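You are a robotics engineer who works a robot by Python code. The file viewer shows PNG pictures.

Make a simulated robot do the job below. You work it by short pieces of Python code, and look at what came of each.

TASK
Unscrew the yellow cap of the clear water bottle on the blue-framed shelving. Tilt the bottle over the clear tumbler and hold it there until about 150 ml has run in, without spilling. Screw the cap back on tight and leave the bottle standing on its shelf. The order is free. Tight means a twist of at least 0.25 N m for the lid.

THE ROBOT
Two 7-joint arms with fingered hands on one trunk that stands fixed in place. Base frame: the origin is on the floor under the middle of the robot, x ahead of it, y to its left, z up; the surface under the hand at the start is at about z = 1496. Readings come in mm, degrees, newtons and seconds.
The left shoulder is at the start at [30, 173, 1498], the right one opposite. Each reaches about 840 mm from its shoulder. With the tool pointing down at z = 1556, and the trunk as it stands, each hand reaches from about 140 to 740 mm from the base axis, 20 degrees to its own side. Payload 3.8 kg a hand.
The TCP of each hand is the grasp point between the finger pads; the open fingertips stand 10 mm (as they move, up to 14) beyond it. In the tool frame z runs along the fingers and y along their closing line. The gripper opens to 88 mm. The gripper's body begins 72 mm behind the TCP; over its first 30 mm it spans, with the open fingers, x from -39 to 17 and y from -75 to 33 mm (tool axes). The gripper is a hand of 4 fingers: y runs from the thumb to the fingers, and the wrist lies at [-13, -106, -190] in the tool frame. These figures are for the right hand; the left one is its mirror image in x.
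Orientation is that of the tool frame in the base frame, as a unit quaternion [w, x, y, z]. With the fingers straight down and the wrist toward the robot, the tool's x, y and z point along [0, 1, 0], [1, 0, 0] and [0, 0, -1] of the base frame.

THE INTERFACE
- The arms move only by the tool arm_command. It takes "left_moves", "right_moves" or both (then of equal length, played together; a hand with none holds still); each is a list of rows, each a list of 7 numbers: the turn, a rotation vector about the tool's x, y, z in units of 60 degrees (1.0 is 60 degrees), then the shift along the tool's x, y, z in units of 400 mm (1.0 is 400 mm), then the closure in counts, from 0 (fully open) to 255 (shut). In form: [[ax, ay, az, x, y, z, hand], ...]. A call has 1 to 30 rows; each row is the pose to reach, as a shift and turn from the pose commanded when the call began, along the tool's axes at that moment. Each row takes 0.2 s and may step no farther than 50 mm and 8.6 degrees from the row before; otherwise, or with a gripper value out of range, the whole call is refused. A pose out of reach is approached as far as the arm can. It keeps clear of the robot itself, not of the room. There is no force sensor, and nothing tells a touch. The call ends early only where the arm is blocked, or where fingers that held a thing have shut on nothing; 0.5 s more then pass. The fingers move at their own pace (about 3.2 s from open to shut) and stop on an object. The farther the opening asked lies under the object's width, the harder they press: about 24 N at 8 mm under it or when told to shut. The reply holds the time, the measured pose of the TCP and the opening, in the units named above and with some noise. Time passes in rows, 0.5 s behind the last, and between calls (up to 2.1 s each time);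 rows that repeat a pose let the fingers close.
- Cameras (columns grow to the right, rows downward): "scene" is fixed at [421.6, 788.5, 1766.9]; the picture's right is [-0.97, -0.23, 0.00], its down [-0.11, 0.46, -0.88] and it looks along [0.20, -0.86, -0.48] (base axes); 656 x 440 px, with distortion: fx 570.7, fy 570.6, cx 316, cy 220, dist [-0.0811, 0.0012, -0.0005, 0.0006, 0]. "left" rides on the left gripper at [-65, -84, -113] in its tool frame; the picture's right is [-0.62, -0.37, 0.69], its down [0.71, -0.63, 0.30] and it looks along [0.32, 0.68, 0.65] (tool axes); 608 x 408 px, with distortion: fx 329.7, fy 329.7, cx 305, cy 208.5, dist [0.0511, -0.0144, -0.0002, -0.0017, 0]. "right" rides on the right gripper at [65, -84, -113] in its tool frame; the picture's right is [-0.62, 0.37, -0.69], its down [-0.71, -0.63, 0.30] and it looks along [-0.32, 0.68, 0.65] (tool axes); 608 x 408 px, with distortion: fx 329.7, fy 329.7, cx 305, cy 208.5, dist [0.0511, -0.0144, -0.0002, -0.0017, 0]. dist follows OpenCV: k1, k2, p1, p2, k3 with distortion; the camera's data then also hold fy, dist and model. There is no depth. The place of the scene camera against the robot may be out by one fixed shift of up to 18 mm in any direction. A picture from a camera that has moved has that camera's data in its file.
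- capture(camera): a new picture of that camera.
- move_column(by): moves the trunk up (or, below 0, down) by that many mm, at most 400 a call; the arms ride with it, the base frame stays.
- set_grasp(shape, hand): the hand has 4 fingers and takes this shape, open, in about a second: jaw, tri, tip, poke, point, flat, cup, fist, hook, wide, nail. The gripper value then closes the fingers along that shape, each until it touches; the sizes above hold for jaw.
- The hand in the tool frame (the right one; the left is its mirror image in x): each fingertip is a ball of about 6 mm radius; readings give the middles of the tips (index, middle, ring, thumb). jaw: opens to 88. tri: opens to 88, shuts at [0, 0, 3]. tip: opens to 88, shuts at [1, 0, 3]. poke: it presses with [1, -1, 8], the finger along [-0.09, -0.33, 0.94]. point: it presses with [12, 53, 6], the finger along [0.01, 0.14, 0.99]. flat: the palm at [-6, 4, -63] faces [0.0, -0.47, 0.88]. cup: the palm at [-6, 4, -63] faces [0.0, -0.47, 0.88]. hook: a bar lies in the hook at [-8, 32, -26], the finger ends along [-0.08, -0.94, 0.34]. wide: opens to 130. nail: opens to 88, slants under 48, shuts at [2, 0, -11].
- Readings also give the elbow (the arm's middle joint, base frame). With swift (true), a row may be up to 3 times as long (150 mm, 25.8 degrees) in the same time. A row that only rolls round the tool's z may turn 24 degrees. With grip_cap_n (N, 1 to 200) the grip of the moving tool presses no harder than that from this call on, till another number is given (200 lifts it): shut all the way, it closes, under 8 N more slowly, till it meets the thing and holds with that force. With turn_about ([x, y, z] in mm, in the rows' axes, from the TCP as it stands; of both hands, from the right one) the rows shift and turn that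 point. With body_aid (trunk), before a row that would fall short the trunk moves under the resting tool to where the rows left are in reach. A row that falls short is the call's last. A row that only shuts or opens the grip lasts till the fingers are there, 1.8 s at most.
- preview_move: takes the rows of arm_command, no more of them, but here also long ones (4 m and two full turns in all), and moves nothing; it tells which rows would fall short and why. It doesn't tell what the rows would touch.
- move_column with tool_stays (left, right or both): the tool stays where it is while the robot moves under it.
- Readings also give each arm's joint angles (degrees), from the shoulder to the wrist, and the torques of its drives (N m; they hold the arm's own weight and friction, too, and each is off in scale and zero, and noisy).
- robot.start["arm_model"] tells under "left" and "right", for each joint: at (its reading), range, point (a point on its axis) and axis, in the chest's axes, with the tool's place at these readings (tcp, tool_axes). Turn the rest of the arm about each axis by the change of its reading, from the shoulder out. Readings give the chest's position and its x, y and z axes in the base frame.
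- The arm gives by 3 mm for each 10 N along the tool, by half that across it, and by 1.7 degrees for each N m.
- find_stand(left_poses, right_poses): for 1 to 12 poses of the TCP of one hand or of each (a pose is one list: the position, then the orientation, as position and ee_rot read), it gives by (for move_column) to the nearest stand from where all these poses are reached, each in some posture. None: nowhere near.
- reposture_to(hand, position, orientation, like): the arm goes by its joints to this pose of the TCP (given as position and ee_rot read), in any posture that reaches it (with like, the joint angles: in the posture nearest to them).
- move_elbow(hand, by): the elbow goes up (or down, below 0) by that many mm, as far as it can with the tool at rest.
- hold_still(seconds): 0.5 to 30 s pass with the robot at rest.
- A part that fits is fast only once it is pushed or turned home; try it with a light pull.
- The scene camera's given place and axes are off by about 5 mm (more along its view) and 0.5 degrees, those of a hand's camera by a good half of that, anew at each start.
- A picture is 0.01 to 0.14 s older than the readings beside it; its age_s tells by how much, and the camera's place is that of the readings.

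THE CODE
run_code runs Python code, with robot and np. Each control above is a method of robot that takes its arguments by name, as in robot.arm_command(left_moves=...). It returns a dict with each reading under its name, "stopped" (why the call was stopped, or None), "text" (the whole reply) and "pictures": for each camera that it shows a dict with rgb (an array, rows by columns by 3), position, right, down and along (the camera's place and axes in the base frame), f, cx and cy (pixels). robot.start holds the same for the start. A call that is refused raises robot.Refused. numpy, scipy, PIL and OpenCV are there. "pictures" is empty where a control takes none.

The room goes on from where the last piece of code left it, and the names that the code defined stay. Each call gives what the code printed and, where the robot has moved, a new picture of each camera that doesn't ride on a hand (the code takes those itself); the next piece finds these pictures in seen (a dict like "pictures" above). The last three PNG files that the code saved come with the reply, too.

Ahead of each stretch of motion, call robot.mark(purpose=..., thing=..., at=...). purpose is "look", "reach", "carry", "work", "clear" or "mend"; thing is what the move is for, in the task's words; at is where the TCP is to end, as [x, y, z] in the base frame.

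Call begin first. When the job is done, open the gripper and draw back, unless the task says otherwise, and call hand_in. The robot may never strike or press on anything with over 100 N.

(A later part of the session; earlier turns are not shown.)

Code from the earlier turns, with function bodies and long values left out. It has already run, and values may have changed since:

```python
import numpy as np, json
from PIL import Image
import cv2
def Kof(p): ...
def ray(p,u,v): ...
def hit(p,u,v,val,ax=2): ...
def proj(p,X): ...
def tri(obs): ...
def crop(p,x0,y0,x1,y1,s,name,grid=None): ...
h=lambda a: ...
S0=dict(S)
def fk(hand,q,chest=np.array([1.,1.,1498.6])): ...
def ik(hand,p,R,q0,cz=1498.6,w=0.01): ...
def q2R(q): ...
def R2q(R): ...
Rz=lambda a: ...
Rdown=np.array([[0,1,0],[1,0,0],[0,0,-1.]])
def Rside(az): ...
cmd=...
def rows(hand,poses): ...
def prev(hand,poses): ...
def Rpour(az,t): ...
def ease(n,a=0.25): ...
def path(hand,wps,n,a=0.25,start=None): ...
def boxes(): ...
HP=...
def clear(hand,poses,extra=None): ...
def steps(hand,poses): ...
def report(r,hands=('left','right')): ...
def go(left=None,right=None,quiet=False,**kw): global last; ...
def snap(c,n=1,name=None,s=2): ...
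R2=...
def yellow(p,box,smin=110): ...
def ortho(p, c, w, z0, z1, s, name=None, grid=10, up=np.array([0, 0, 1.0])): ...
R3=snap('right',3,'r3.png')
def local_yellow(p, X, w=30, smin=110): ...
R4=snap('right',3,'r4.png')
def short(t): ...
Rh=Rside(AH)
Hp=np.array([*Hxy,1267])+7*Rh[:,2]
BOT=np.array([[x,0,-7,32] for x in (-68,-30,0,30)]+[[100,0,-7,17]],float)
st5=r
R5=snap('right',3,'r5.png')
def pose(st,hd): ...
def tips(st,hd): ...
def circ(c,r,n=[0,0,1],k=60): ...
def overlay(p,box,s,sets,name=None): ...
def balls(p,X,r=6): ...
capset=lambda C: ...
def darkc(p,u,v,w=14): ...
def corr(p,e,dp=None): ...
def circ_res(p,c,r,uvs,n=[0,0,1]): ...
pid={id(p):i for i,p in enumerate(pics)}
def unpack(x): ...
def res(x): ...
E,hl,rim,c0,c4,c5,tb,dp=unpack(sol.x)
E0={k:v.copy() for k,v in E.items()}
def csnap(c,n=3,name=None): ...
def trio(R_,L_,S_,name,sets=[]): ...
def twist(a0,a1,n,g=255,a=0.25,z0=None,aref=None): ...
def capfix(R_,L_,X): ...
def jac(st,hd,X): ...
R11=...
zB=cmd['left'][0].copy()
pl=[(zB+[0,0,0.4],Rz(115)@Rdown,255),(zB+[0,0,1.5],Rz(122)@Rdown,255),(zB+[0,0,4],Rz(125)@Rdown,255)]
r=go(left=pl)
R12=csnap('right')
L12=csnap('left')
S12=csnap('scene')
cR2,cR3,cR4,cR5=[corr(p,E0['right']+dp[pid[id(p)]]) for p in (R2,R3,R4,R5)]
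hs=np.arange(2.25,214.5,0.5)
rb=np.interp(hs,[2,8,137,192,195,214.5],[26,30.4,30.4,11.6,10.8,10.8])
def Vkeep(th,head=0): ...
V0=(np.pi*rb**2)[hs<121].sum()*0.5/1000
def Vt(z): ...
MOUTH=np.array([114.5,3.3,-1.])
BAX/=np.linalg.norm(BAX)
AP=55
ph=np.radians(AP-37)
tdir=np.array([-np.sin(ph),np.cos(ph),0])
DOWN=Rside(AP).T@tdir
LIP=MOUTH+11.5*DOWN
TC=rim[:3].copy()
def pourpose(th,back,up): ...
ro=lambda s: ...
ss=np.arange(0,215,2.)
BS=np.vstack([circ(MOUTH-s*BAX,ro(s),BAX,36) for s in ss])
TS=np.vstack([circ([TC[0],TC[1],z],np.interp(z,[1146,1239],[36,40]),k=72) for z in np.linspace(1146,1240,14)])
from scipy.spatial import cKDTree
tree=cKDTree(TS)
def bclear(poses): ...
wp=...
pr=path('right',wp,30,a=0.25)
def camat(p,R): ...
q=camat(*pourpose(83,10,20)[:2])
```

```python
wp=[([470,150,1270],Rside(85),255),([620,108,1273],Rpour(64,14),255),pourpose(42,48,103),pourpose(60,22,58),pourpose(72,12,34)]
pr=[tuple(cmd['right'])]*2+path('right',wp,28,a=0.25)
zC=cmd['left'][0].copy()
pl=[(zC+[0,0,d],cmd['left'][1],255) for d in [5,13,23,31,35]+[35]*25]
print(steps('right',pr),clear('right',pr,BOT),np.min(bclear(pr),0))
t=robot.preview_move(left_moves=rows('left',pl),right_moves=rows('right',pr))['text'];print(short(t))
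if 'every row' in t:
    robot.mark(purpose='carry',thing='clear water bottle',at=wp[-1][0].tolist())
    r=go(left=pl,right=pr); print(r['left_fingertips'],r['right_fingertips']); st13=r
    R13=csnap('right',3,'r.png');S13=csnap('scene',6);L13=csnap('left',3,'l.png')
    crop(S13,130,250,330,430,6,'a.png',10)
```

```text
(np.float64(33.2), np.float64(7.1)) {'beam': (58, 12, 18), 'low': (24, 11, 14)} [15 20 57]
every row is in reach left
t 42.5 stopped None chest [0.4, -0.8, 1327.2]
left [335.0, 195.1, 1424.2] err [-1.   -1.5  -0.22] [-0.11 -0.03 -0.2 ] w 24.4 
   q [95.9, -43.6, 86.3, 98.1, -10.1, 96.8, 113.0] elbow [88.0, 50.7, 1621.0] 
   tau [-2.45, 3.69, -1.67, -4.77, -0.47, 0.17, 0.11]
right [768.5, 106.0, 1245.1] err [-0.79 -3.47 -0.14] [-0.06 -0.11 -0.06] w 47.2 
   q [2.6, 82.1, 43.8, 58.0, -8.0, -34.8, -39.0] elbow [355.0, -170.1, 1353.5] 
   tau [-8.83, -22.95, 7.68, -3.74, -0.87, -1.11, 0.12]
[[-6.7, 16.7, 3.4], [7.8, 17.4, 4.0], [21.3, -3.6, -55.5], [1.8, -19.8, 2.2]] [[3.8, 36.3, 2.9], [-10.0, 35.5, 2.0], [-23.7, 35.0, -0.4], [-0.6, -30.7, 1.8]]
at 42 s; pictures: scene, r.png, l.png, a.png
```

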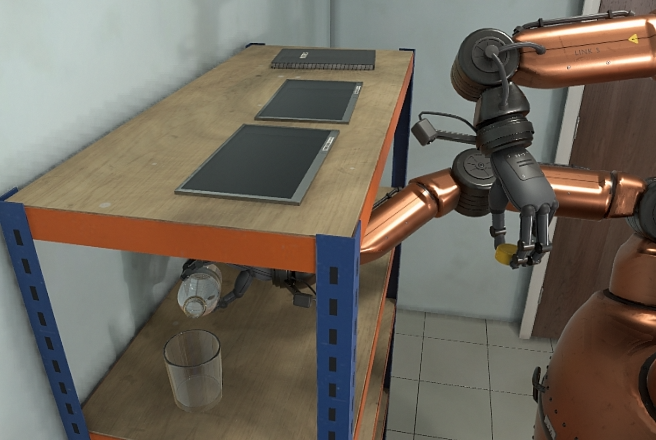

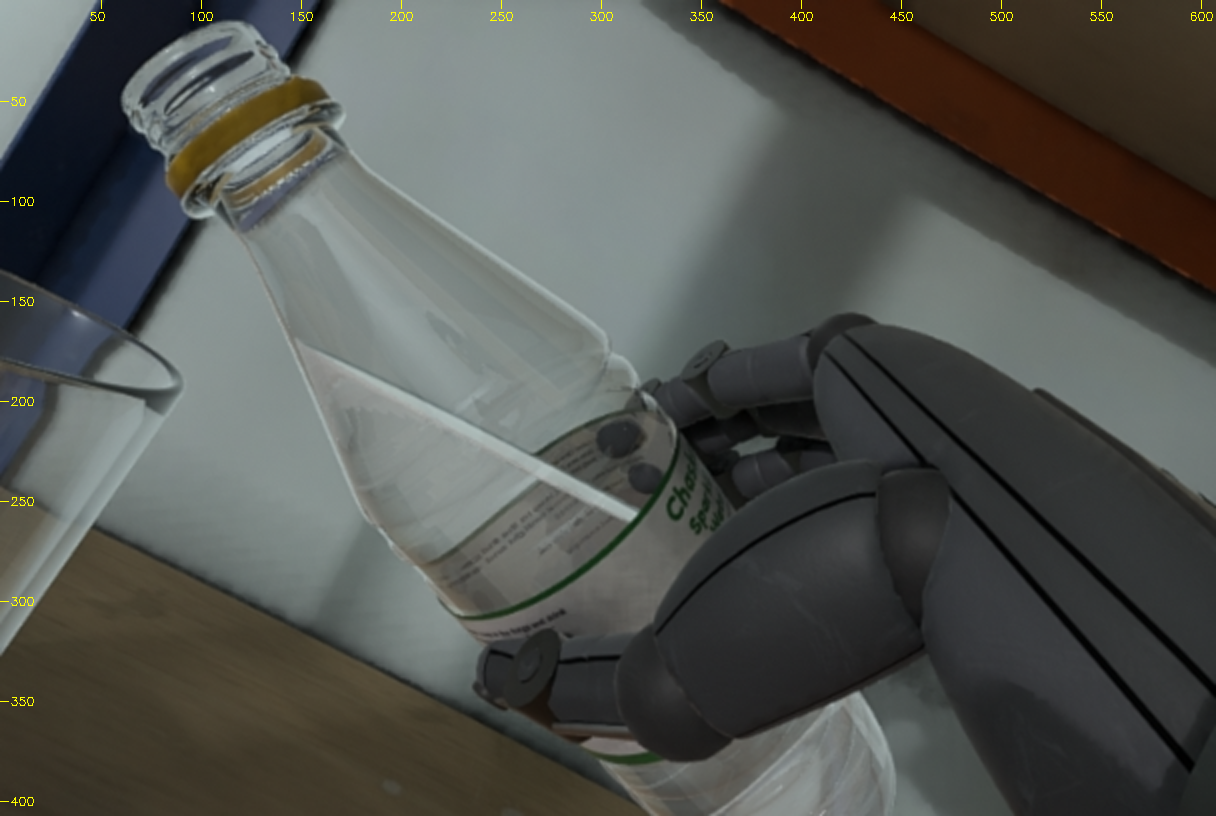

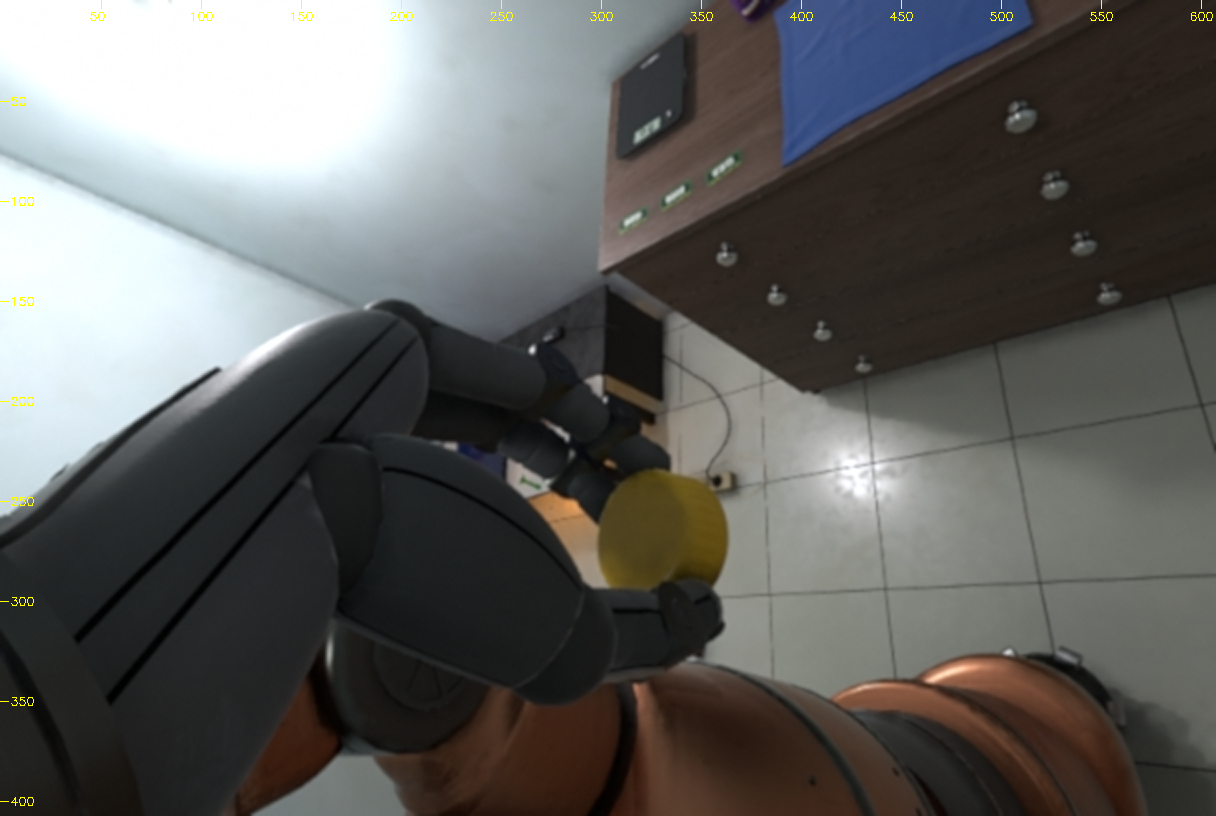

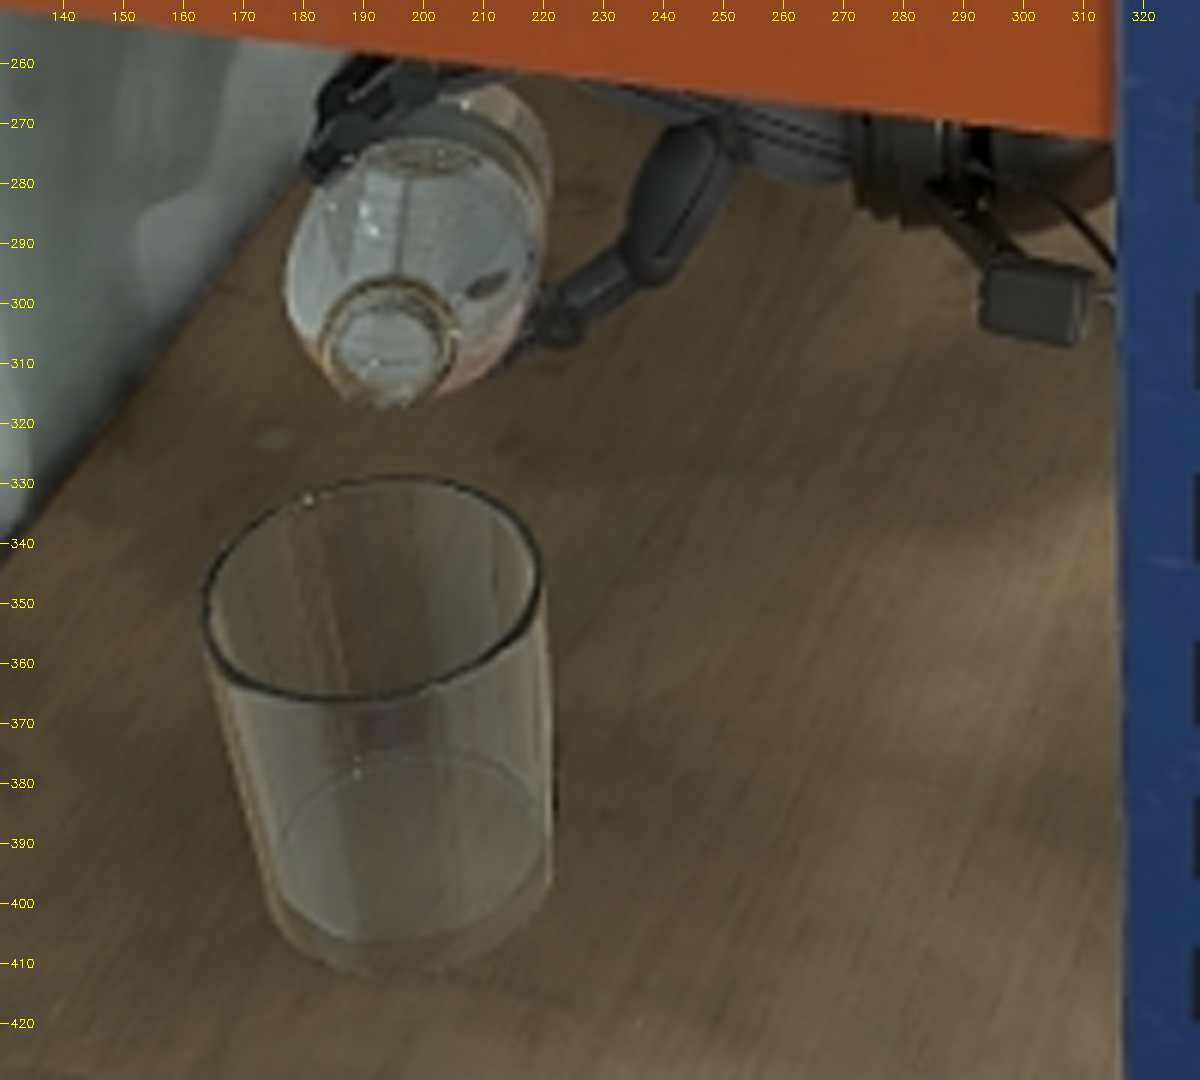

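```python
p,R=pose(st13,'right')
m=tri([(R13,h(190),h(66)),(S13,193.3,309)]);print(m,R.T@(m[0]-p),'rel tumbler',m[0]-TC,(m[0]-TC)@tdir)
def sideview(pic,c,name=None,s=6,sets=[]):
    xs=np.arange(40,-170,-1/s);zs=np.arange(75,-50,-1/s)
    X=c+xs[None,:,None]*tdir+zs[:,None,None]*np.array([0,0,1.])
    uv=proj(pic,X.reshape(-1,3)).reshape(len(zs),len(xs),2).astype(np.float32)
    im=cv2.remap(pic['rgb'],uv[...,0],uv[...,1],cv2.INTER_CUBIC)
    for x in range(30,-170,-10): cv2.putText(im,str(x),(int((40-x)*s)-10,20),0,0.35,(255,0,0),1);cv2.line(im,(int((40-x)*s),0),(int((40-x)*s),8),(255,0,0),1)
    for z in range(-40,75,10): cv2.putText(im,str(z),(10,int((75-z)*s)+4),0,0.35,(255,0,0),1);cv2.line(im,(0,int((75-z)*s)),(8,int((75-z)*s)),(255,0,0),1)
    n=np.cross(tdir,[0,0,1]);o=pic['position']
    for XX,col in sets:
        for x in XX:
            y=o+(x-o)*((c-o)@n)/((x-o)@n)-c;cv2.circle(im,(int((40-y@tdir)*s),int((75-y[2])*s)),1,col,-1)
    if name: Image.fromarray(im).save(name)
    return im
sideview(R13,TC,'a.png',sets=[(circ(TC,38.5),(0,255,0)),(circ(p+R@MOUTH,12.3,R@BAX),(255,0,0))])
```

```text
(array([ 733.6 ,  206.27, 1289.17]), [array([-1.4,  0.4]), array([-0. , -0.3])]) [114.56   6.07  -7.4 ] rel tumbler [  1.33 -20.97  50.4 ] -20.354485274605132
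at 42 s; pictures: a.png
```

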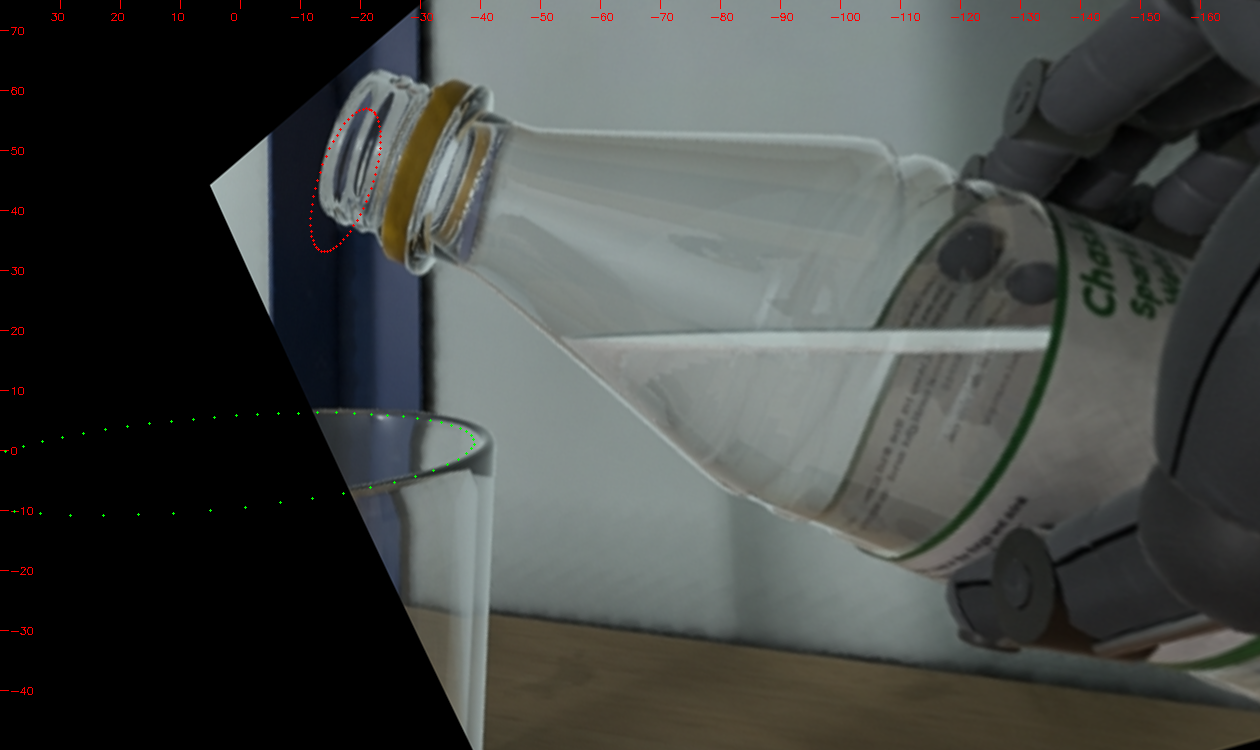

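```python
robot.mark(purpose='work',thing='clear water bottle over the clear tumbler',at=pourpose(89,8,16)[0].tolist())
r=go(left=[tuple(cmd['left'])],grip_cap_n=7,quiet=True)
ths=[73,75,77,79,80.5,82,83,84,84.7,85.3,85.7,86]
pr=[pourpose(t,np.interp(t,[72,80],[12,8]),np.interp(t,[72,80,86],[34,22,17])) for t in ths]
r=go(right=pr); st14=r; print(r['left_fingertips'])
def tview(Sx,zs=(1159,1180,1200),name=None):
    a=overlay(Sx,(150,290,235,420),7,[]);b=overlay(Sx,(150,290,235,420),7,[(circ([TC[0],TC[1],z],np.interp(z,[1159,1239],[33,37.3]),k=50),c) for z,c in zip(zs,[(0,0,255),(0,255,0),(255,0,0)])])
    im=np.hstack([np.clip((a.astype(float)-40)*2.2,0,255).astype(np.uint8),b])
    if name: Image.fromarray(im).save(name)
    return im
S14=csnap('scene',3);R14=csnap('right',2);tview(S14,name='b.png');sideview(R14,TC,'a.png');
```

```text
t 46.0 stopped None chest [0.3, -0.8, 1327.3]
right [767.5, 109.3, 1255.2] err [-1.58 -0.79 -0.82] [0.1  0.2  0.06] w 46.6 
   q [-0.4, 78.9, 39.0, 58.8, -3.6, -35.0, -50.8] elbow [353.3, -165.3, 1366.5] 
   tau [-8.62, -22.59, 7.75, -5.26, -0.85, -1.01, 0.17]
[[-7.4, 17.7, 2.9], [6.9, 15.8, 4.5], [21.3, -3.6, -55.5], [-0.2, -20.7, 2.7]]
at 47 s; pictures: scene, b.png, a.png
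```

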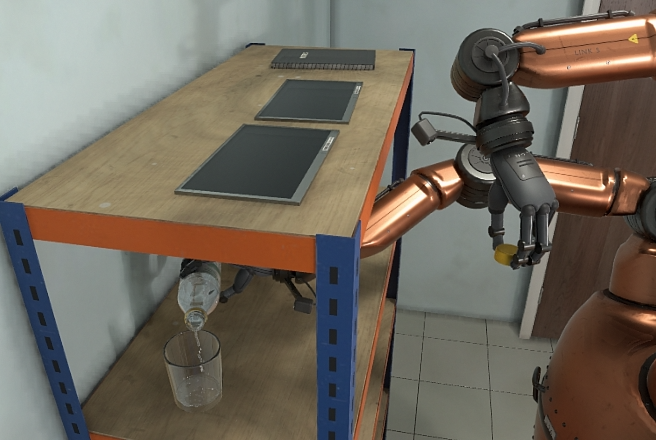

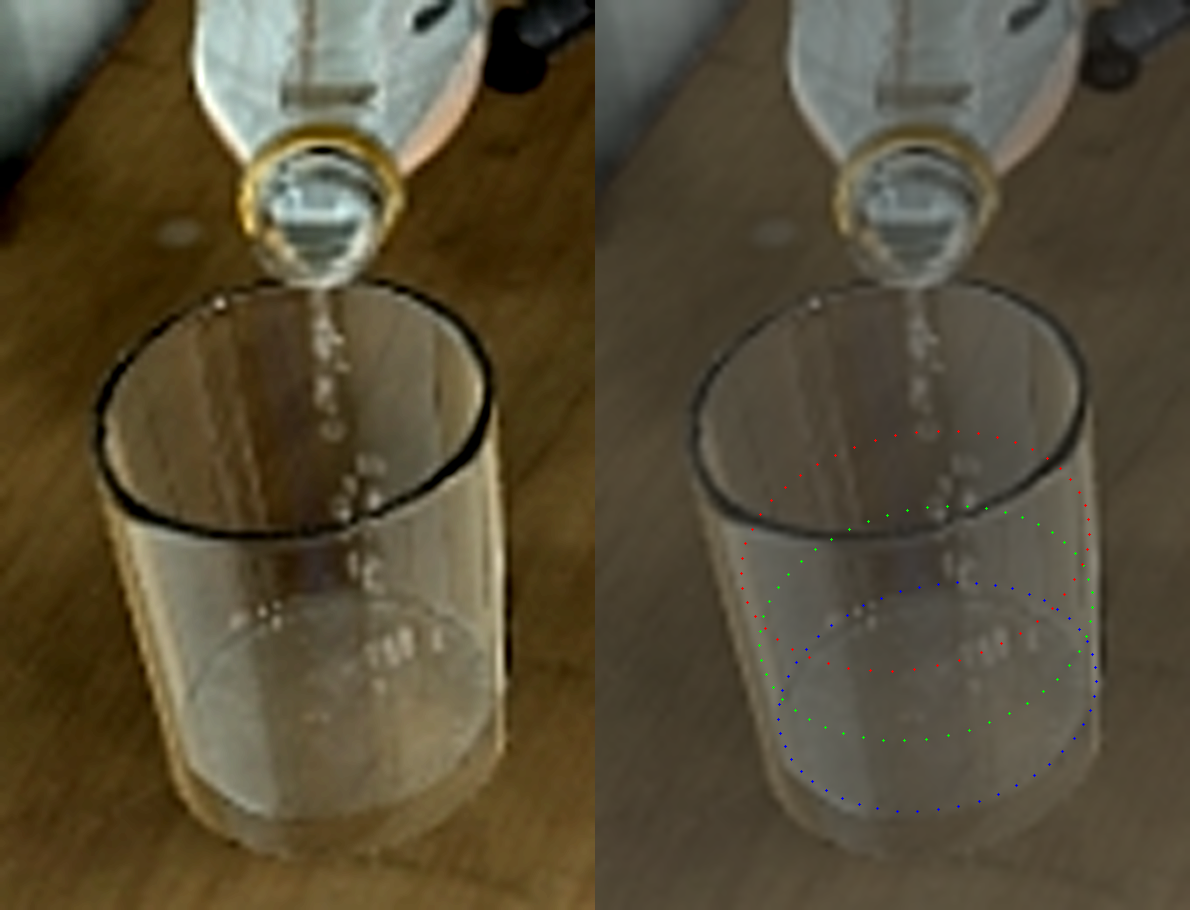

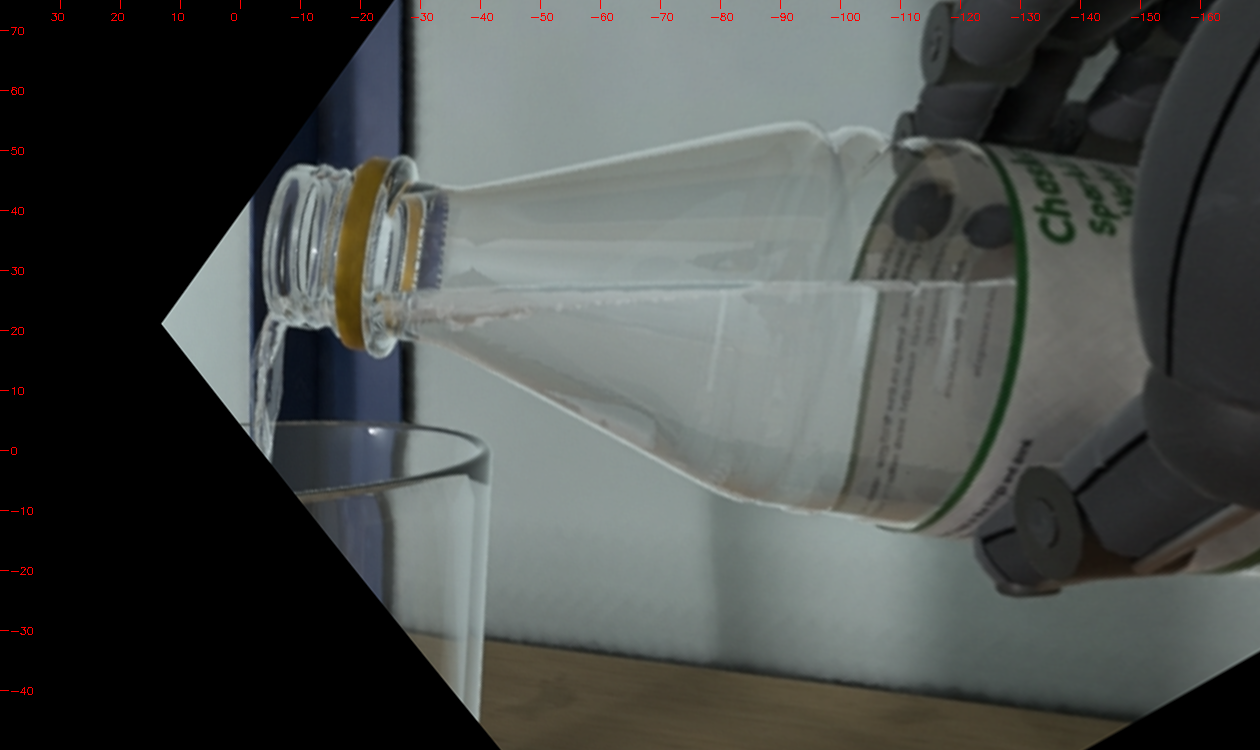

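```python
r=go(right=[pourpose(t,9,16) for t in (86.6,87.4,88.2,89,89.5)])
seq=[]
seq.append((r['clock'],csnap('scene',1),csnap('right',1)))
for i in range(2):
    r=robot.hold_still(seconds=1.0); seq.append((r['clock'],csnap('scene',1),csnap('right',1)))
print([s[0] for s in seq])
Image.fromarray(np.hstack([tview(s[1])[:,:595] for s in seq])).save('c.png')
tview(seq[-1][1],name='b.png');sideview(seq[-1][2],TC,'a.png');
```

```text
t 50.0 stopped None chest [0.3, -0.8, 1327.4]
right [768.9, 108.5, 1261.5] err [-0.42 -0.86 -0.53] [ 0.26 -0.02  0.01] w 46.6 
   q [-1.4, 78.0, 37.4, 58.6, -2.9, -35.0, -53.0] elbow [348.3, -159.5, 1377.2] 
   tau [-8.4, -23.42, 7.18, -4.98, -0.65, -1.14, 0.12]
[50.0, 51.3, 52.7]
at 53 s; pictures: scene, c.png, b.png, a.png
```

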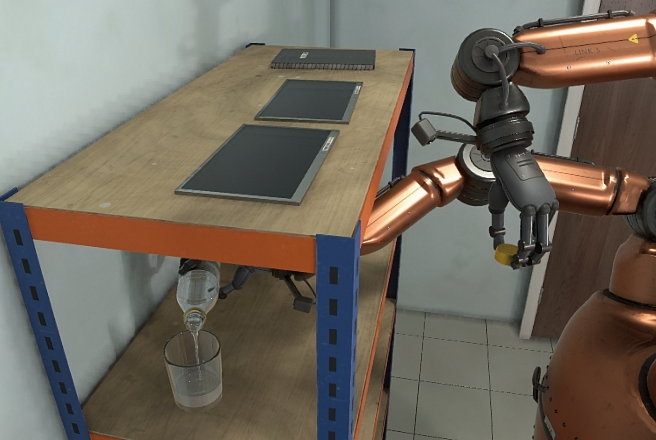

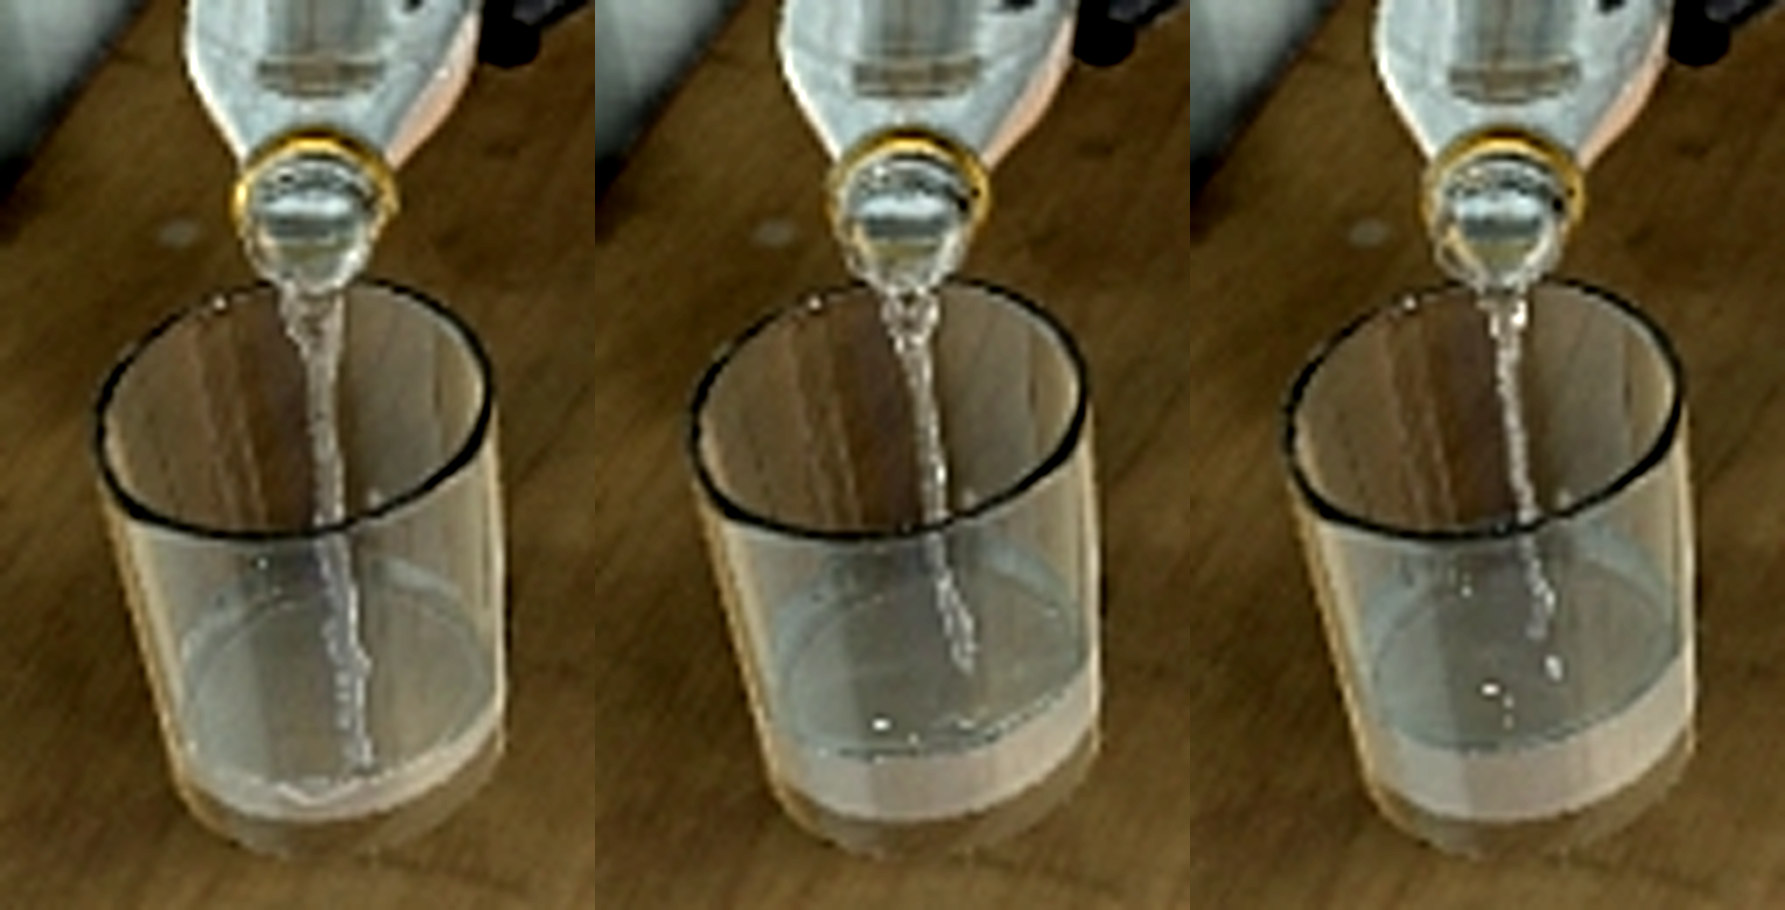

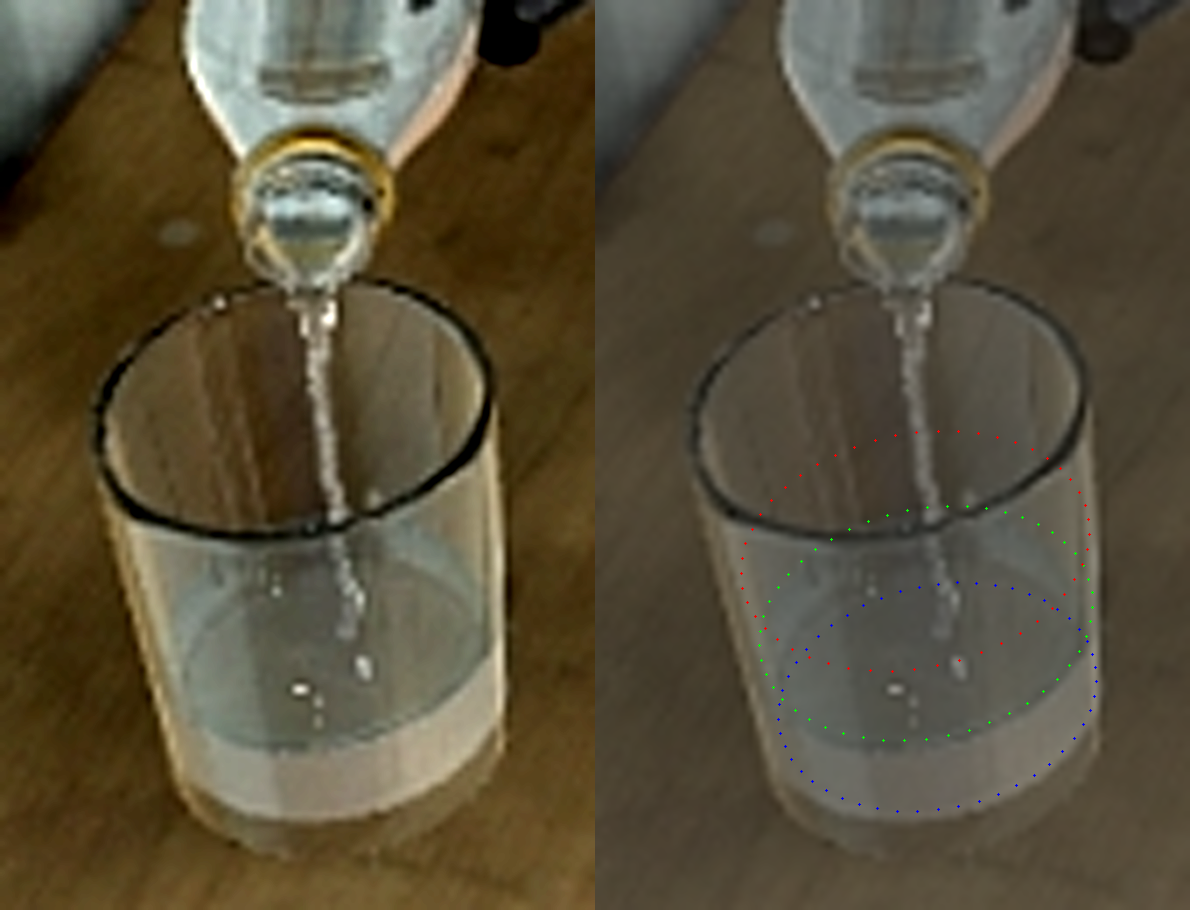

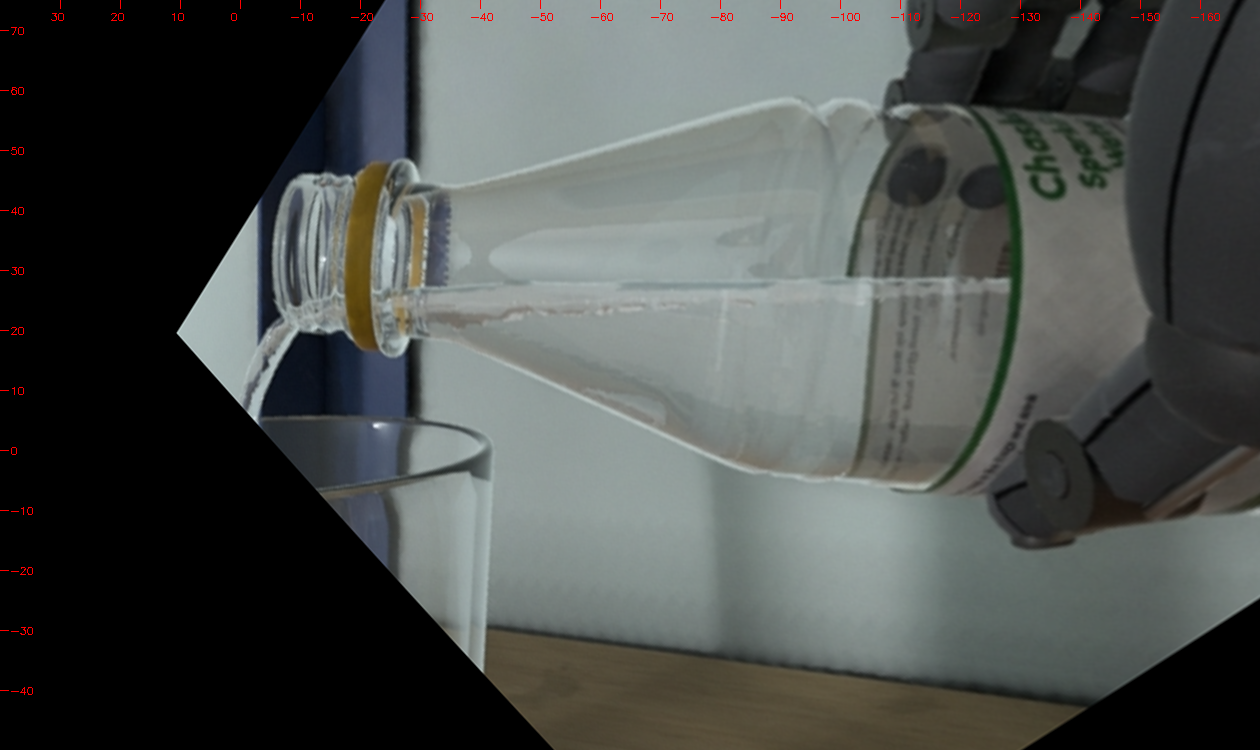

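```python
from scipy.ndimage import gaussian_filter1d
def prof(pic,span=45):
    d=pic['position'][:2]-TC[:2];a0=np.arctan2(d[1],d[0]);aa=a0+np.radians(np.linspace(-span,span,41));zs=np.arange(1148,1225,0.25)
    rr=np.interp(zs,[1159,1239],[33,37.3])
    X=np.stack([TC[0]+rr[:,None]*np.cos(aa),TC[1]+rr[:,None]*np.sin(aa),np.repeat(zs[:,None],len(aa),1)],-1)
    uv=proj(pic,X.reshape(-1,3)).reshape(len(zs),len(aa),2).astype(np.float32)
    im=cv2.remap(pic['rgb'].astype(np.float32),uv[...,0],uv[...,1],cv2.INTER_LINEAR)
    return zs,im
zs,im0=prof(S13)
def level(pic):
    zs,im=prof(pic);d=np.median(im[...,0]-im0[...,0],1);g=gaussian_filter1d(d,3,order=1);g[zs<1161]=0
    return zs[g.argmin()],g.min()
for t,s,_ in seq:
    zs,im=prof(s);g=gaussian_filter1d(np.median(im[...,0],1),3,order=1);print(t,level(s),'floor',zs[g.argmax()])
g=gaussian_filter1d(np.median(im0[...,2],1),3,order=1);print('empty floor',zs[g[zs<1170].argmax()])
for pic in (cR2,cR5):
    zs,im=prof(pic);g=gaussian_filter1d(np.median(im[...,2],1),3,order=1);print('hand cam floor',zs[g[zs<1170].argmax()])
zs,im=prof(seq[-1][1]);print(np.c_[zs,np.median(im,1),np.median(im0,1)][::8].round())
```

```text
50.0 (np.float64(1167.25), np.float32(-1.2653823)) floor 1156.5
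51.3 (np.float64(1174.5), np.float32(-1.2244581)) floor 1156.5
52.7 (np.float64(1177.5), np.float32(-1.3039168)) floor 1156.5
empty floor 1159.0
hand cam floor 1159.0
hand cam floor 1159.0
[[1148.   88.   81.   64.   88.   81.   64.]
 [1150.   87.   81.   65.   88.   81.   65.]
 [1152.   85.   80.   66.   86.   80.   66.]
 [1154.   85.   79.   66.   83.   79.   64.]
 [1156.   95.   88.   73.   88.   81.   66.]
 [1158.  112.  107.   94.   92.   84.   70.]
 [1160.  109.  108.  100.   97.   90.   75.]
 [1162.  109.  107.   98.   95.   91.   76.]
 [1164.  109.  107.   98.   95.   90.   77.]
 [1166.  108.  107.   98.   94.   91.   77.]
 [1168.  108.  107.   98.   95.   90.   76.]
 [1170.  108.  108.   98.   94.   90.   77.]
 [1172.  108.  107.   98.   94.   91.   77.]
 [1174.  105.  105.   98.   95.   90.   78.]
 [1176.  102.  100.   93.   94.   90.   77.]
 [1178.   92.   95.   88.   94.   90.   77.]
 [1180.   90.   92.   84.   94.   89.   77.]
 [1182.   91.   93.   84.   94.   88.   76.]
 [1184.   91.   92.   82.   93.   87.   74.]
 [1186.   90.   92.   82.   92.   86.   72.]
 [1188.   90.   90.   81.   91.   86.   72.]
 [1190.   90.   90.   81.   90.   85.   72.]
 [1192.   89.   89.   81.   91.   85.   72.]
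 [1194.   91.   90.   81.   90.   86.   73.]
 [1196.   90.   89.   80.   91.   85.   73.]
 [1198.   89.   89.   79.   90.   84.   72.]
 [1200.   90.   89.   80.   89.   83.   71.]
 [1202.   89.   87.   80.   88.   83.   72.]
 [1204.   88.   88.   79.   87.   83.   71.]
 [1206.   87.   86.   77.   86.   82.   71.]
 [1208.   89.   88.   80.   87.   84.   72.]
 [1210.   89.   89.   80.   85.   82.   72.]
 [1212.   88.   89.   80.   88.   84.   72.]
 [1214.   90.   89.   81.   88.   85.   75.]
 [1216.   89.   89.   82.   85.   81.   71.]
 [1218.   89.   88.   81.   88.   83.   74.]
 [1220.   87.   87.   79.   87.   82.   72.]
 [1222.   88.   89.   79.   84.   80.   70.]
 [1224.   89.   89.   80.   83.   79.   69.]]
at 53 s; pictures: none, as the robot has not moved
```

```python
s=csnap('scene',1);lv=level(s)[0];print('start',lv)
th=92.5
r=go(right=[pourpose(t,10,16) for t in (90,90.6,91.2,91.8,92.2,th)],quiet=True)
hist=[]
for i in range(40):
    s=csnap('scene',1);lv=level(s)[0];hist.append((r['clock'],lv,th))
    rate=max(0,(hist[-1][1]-hist[-2][1])/(hist[-1][0]-hist[-2][0])) if len(hist)>1 else 4
    if lv+0.6*rate>=1199.0: break
    if len(hist)>2 and (hist[-1][1]-hist[-3][1])/(hist[-1][0]-hist[-3][0])<0.7 and lv<1197.5 and th<94.5 and hist[-3][2]==th:
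        th+=0.5; r=go(right=[pourpose(th,10,16)],quiet=True)
    else: r=robot.hold_still(seconds=0.5)
r=go(right=[pourpose(t,10,u) for t,u in ((th-3,16),(85,18),(80,22),(77,25),(76,26))])
print(hist)
S15=csnap('scene',4);R15=csnap('right',2);st15=r
print(level(S15),Vt(level(S15)[0]+1),r['left_fingertips'])
tview(S15,name='b.png');sideview(R15,TC,'a.png');
```

```text
start 1179.75
t 61.4 stopped None chest [0.2, -0.7, 1327.3]
right [768.6, 108.8, 1244.2] err [-0.58 -1.   -0.88] [ 0.16 -0.12  0.  ] w 46.2 
   q [1.8, 81.9, 42.8, 57.7, -7.5, -34.9, -42.2] elbow [355.2, -169.1, 1352.3] 
   tau [-7.74, -21.56, 7.55, -3.8, -0.74, -0.91, 0.21]
[(57.0, np.float64(1188.0), 92.5), (57.8, np.float64(1191.75), 92.5), (58.5, np.float64(1195.25), 92.5), (59.2, np.float64(1196.75), 92.5), (60.0, np.float64(1198.5), 92.5)]
(np.float64(1199.0), np.float32(-1.3298928)) 149.8447002909405 [[-7.2, 17.9, 3.5], [8.2, 17.0, 4.0], [21.3, -3.6, -55.5], [0.6, -20.5, 2.0]]
at 62 s; pictures: scene, b.png, a.png
```

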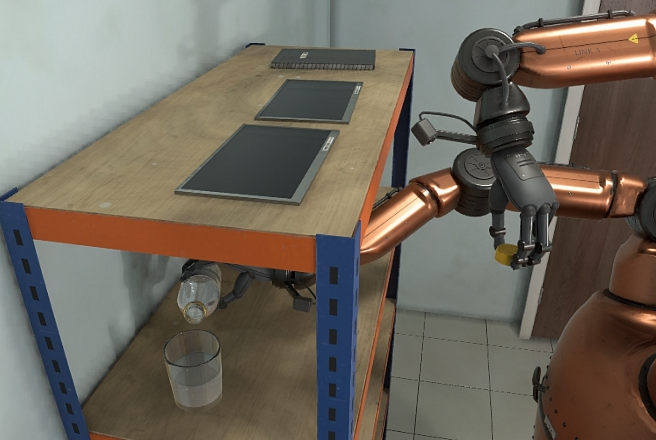

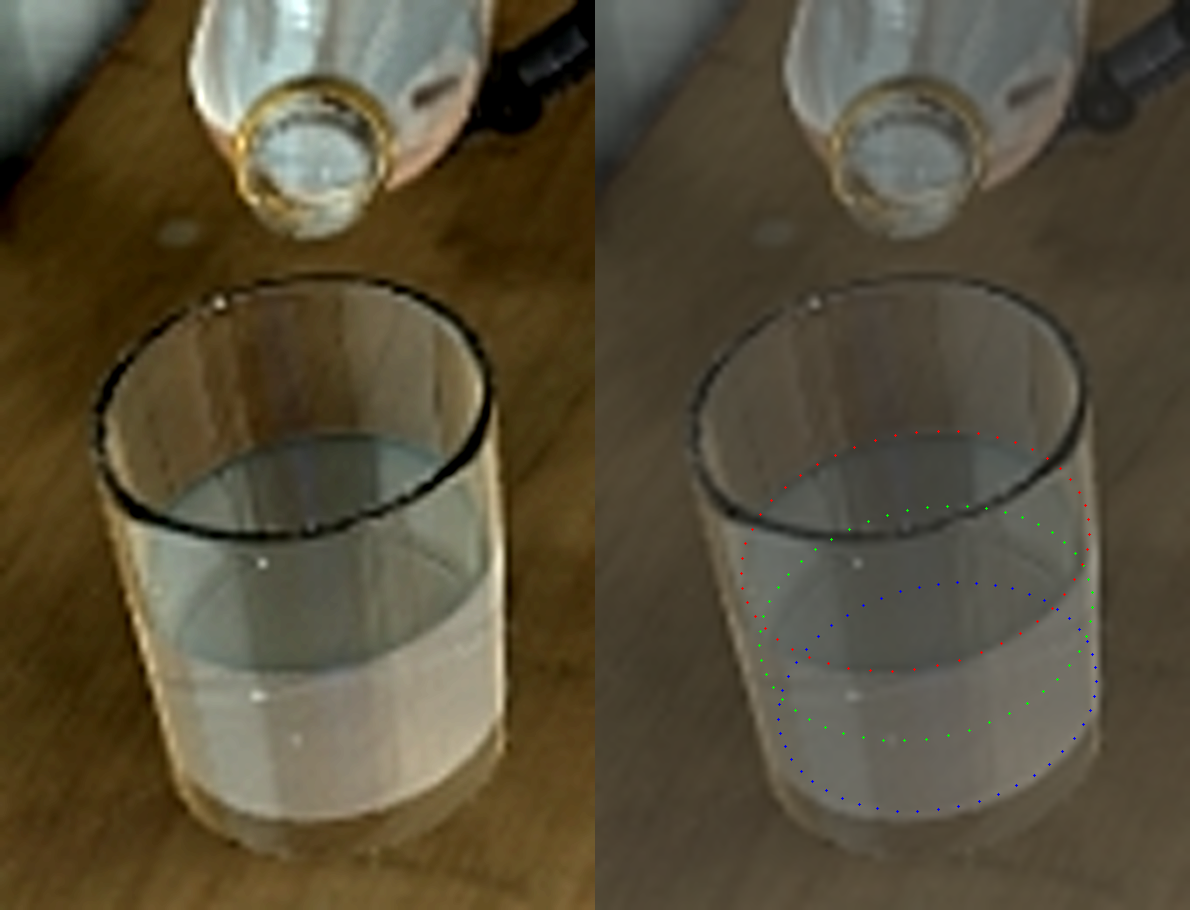

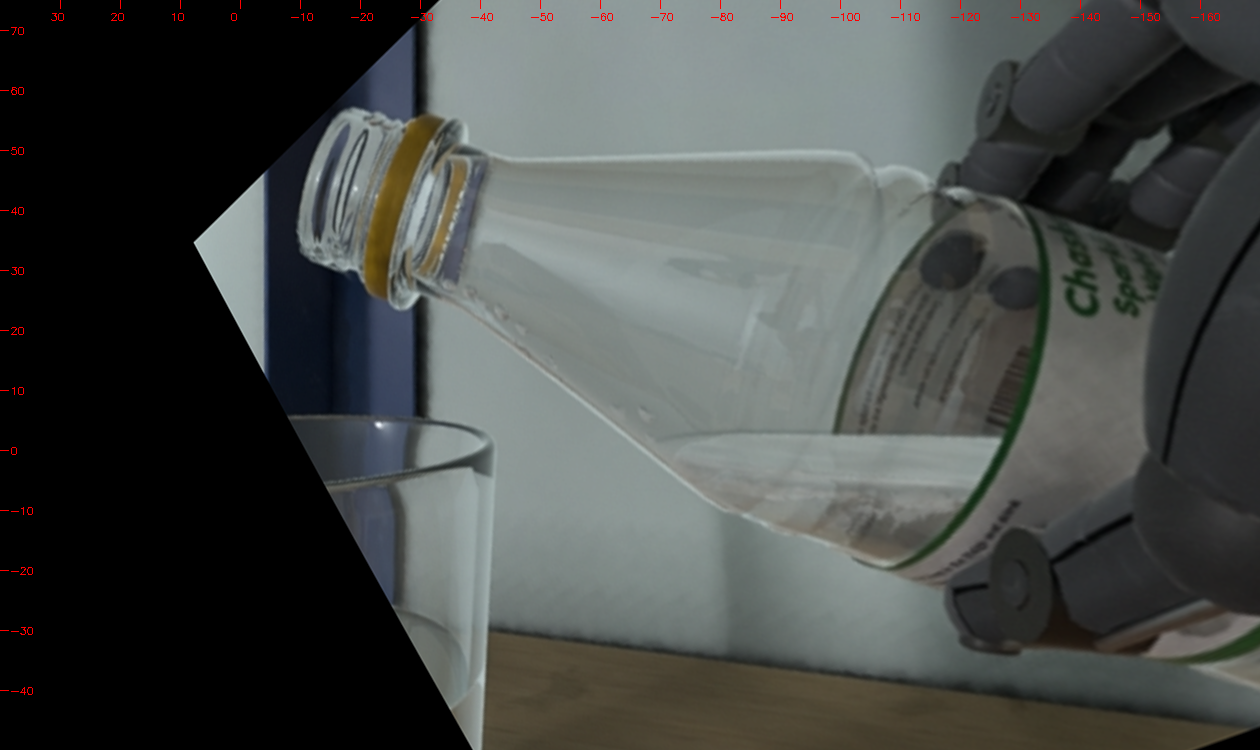

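```python
wp=[pourpose(60,22,60),pourpose(42,48,107),([620,108,1276],Rpour(64,14),255),([470,150,1271],Rside(85),255),(Hp,Rh,255)]
pr=path('right',wp,26,a=0.22)
print(steps('right',pr),clear('right',pr,BOT),np.min(bclear(pr),0))
t=prev('right',pr);print(short(t))
if 'every row' in t:
    robot.mark(purpose='carry',thing='clear water bottle',at=Hp.tolist())
    r=go(right=pr); print(r['left_fingertips'],r['right_fingertips']); st16=r; report(r,['left'])
    R16=csnap('right',3,'r.png');S16=csnap('scene',4);L16=csnap('left',3,'l.png')
    trio(R16,L16,S16,'b.png')
```

```text
(np.float64(34.9), np.float64(8.3)) {'beam': (56, 15, 18), 'low': (26, 16, 14)} [11 21 56]
every row is in reach right
t 67.7 stopped None chest [-0.1, -0.8, 1327.1]
right [333.4, 196.7, 1265.3] err [ 0.21 -0.06 -1.7 ] [-0.11 -0.01 -0.18] w 45.8 
   q [35.1, 92.2, 63.9, 134.9, -11.7, -34.9, -5.2] elbow [310.9, -313.8, 1248.4] 
   tau [-5.19, -10.8, 9.34, 2.08, -0.69, 0.26, 0.22]
[[-7.2, 17.9, 3.5], [6.3, 16.8, 3.1], [21.3, -3.6, -55.5], [-0.7, -19.8, 2.3]] [[5.0, 35.0, 2.7], [-9.8, 36.2, 2.7], [-22.9, 35.3, -0.6], [1.1, -31.1, 2.7]]
t 67.7 stopped None chest [-0.1, -0.8, 1327.1]
left [335.5, 194.0, 1424.4] err [-0.5  -2.6  -0.02] [-0.11 -0.03 -0.2 ] w 24.8 
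   q [96.1, -43.6, 86.3, 97.9, -10.2, 96.9, 112.9] elbow [84.6, 53.7, 1621.8] 
   tau [-2.42, 3.79, -1.63, -4.69, -0.44, 0.17, 0.12]
at 68 s; pictures: scene, r.png, l.png, b.png
```

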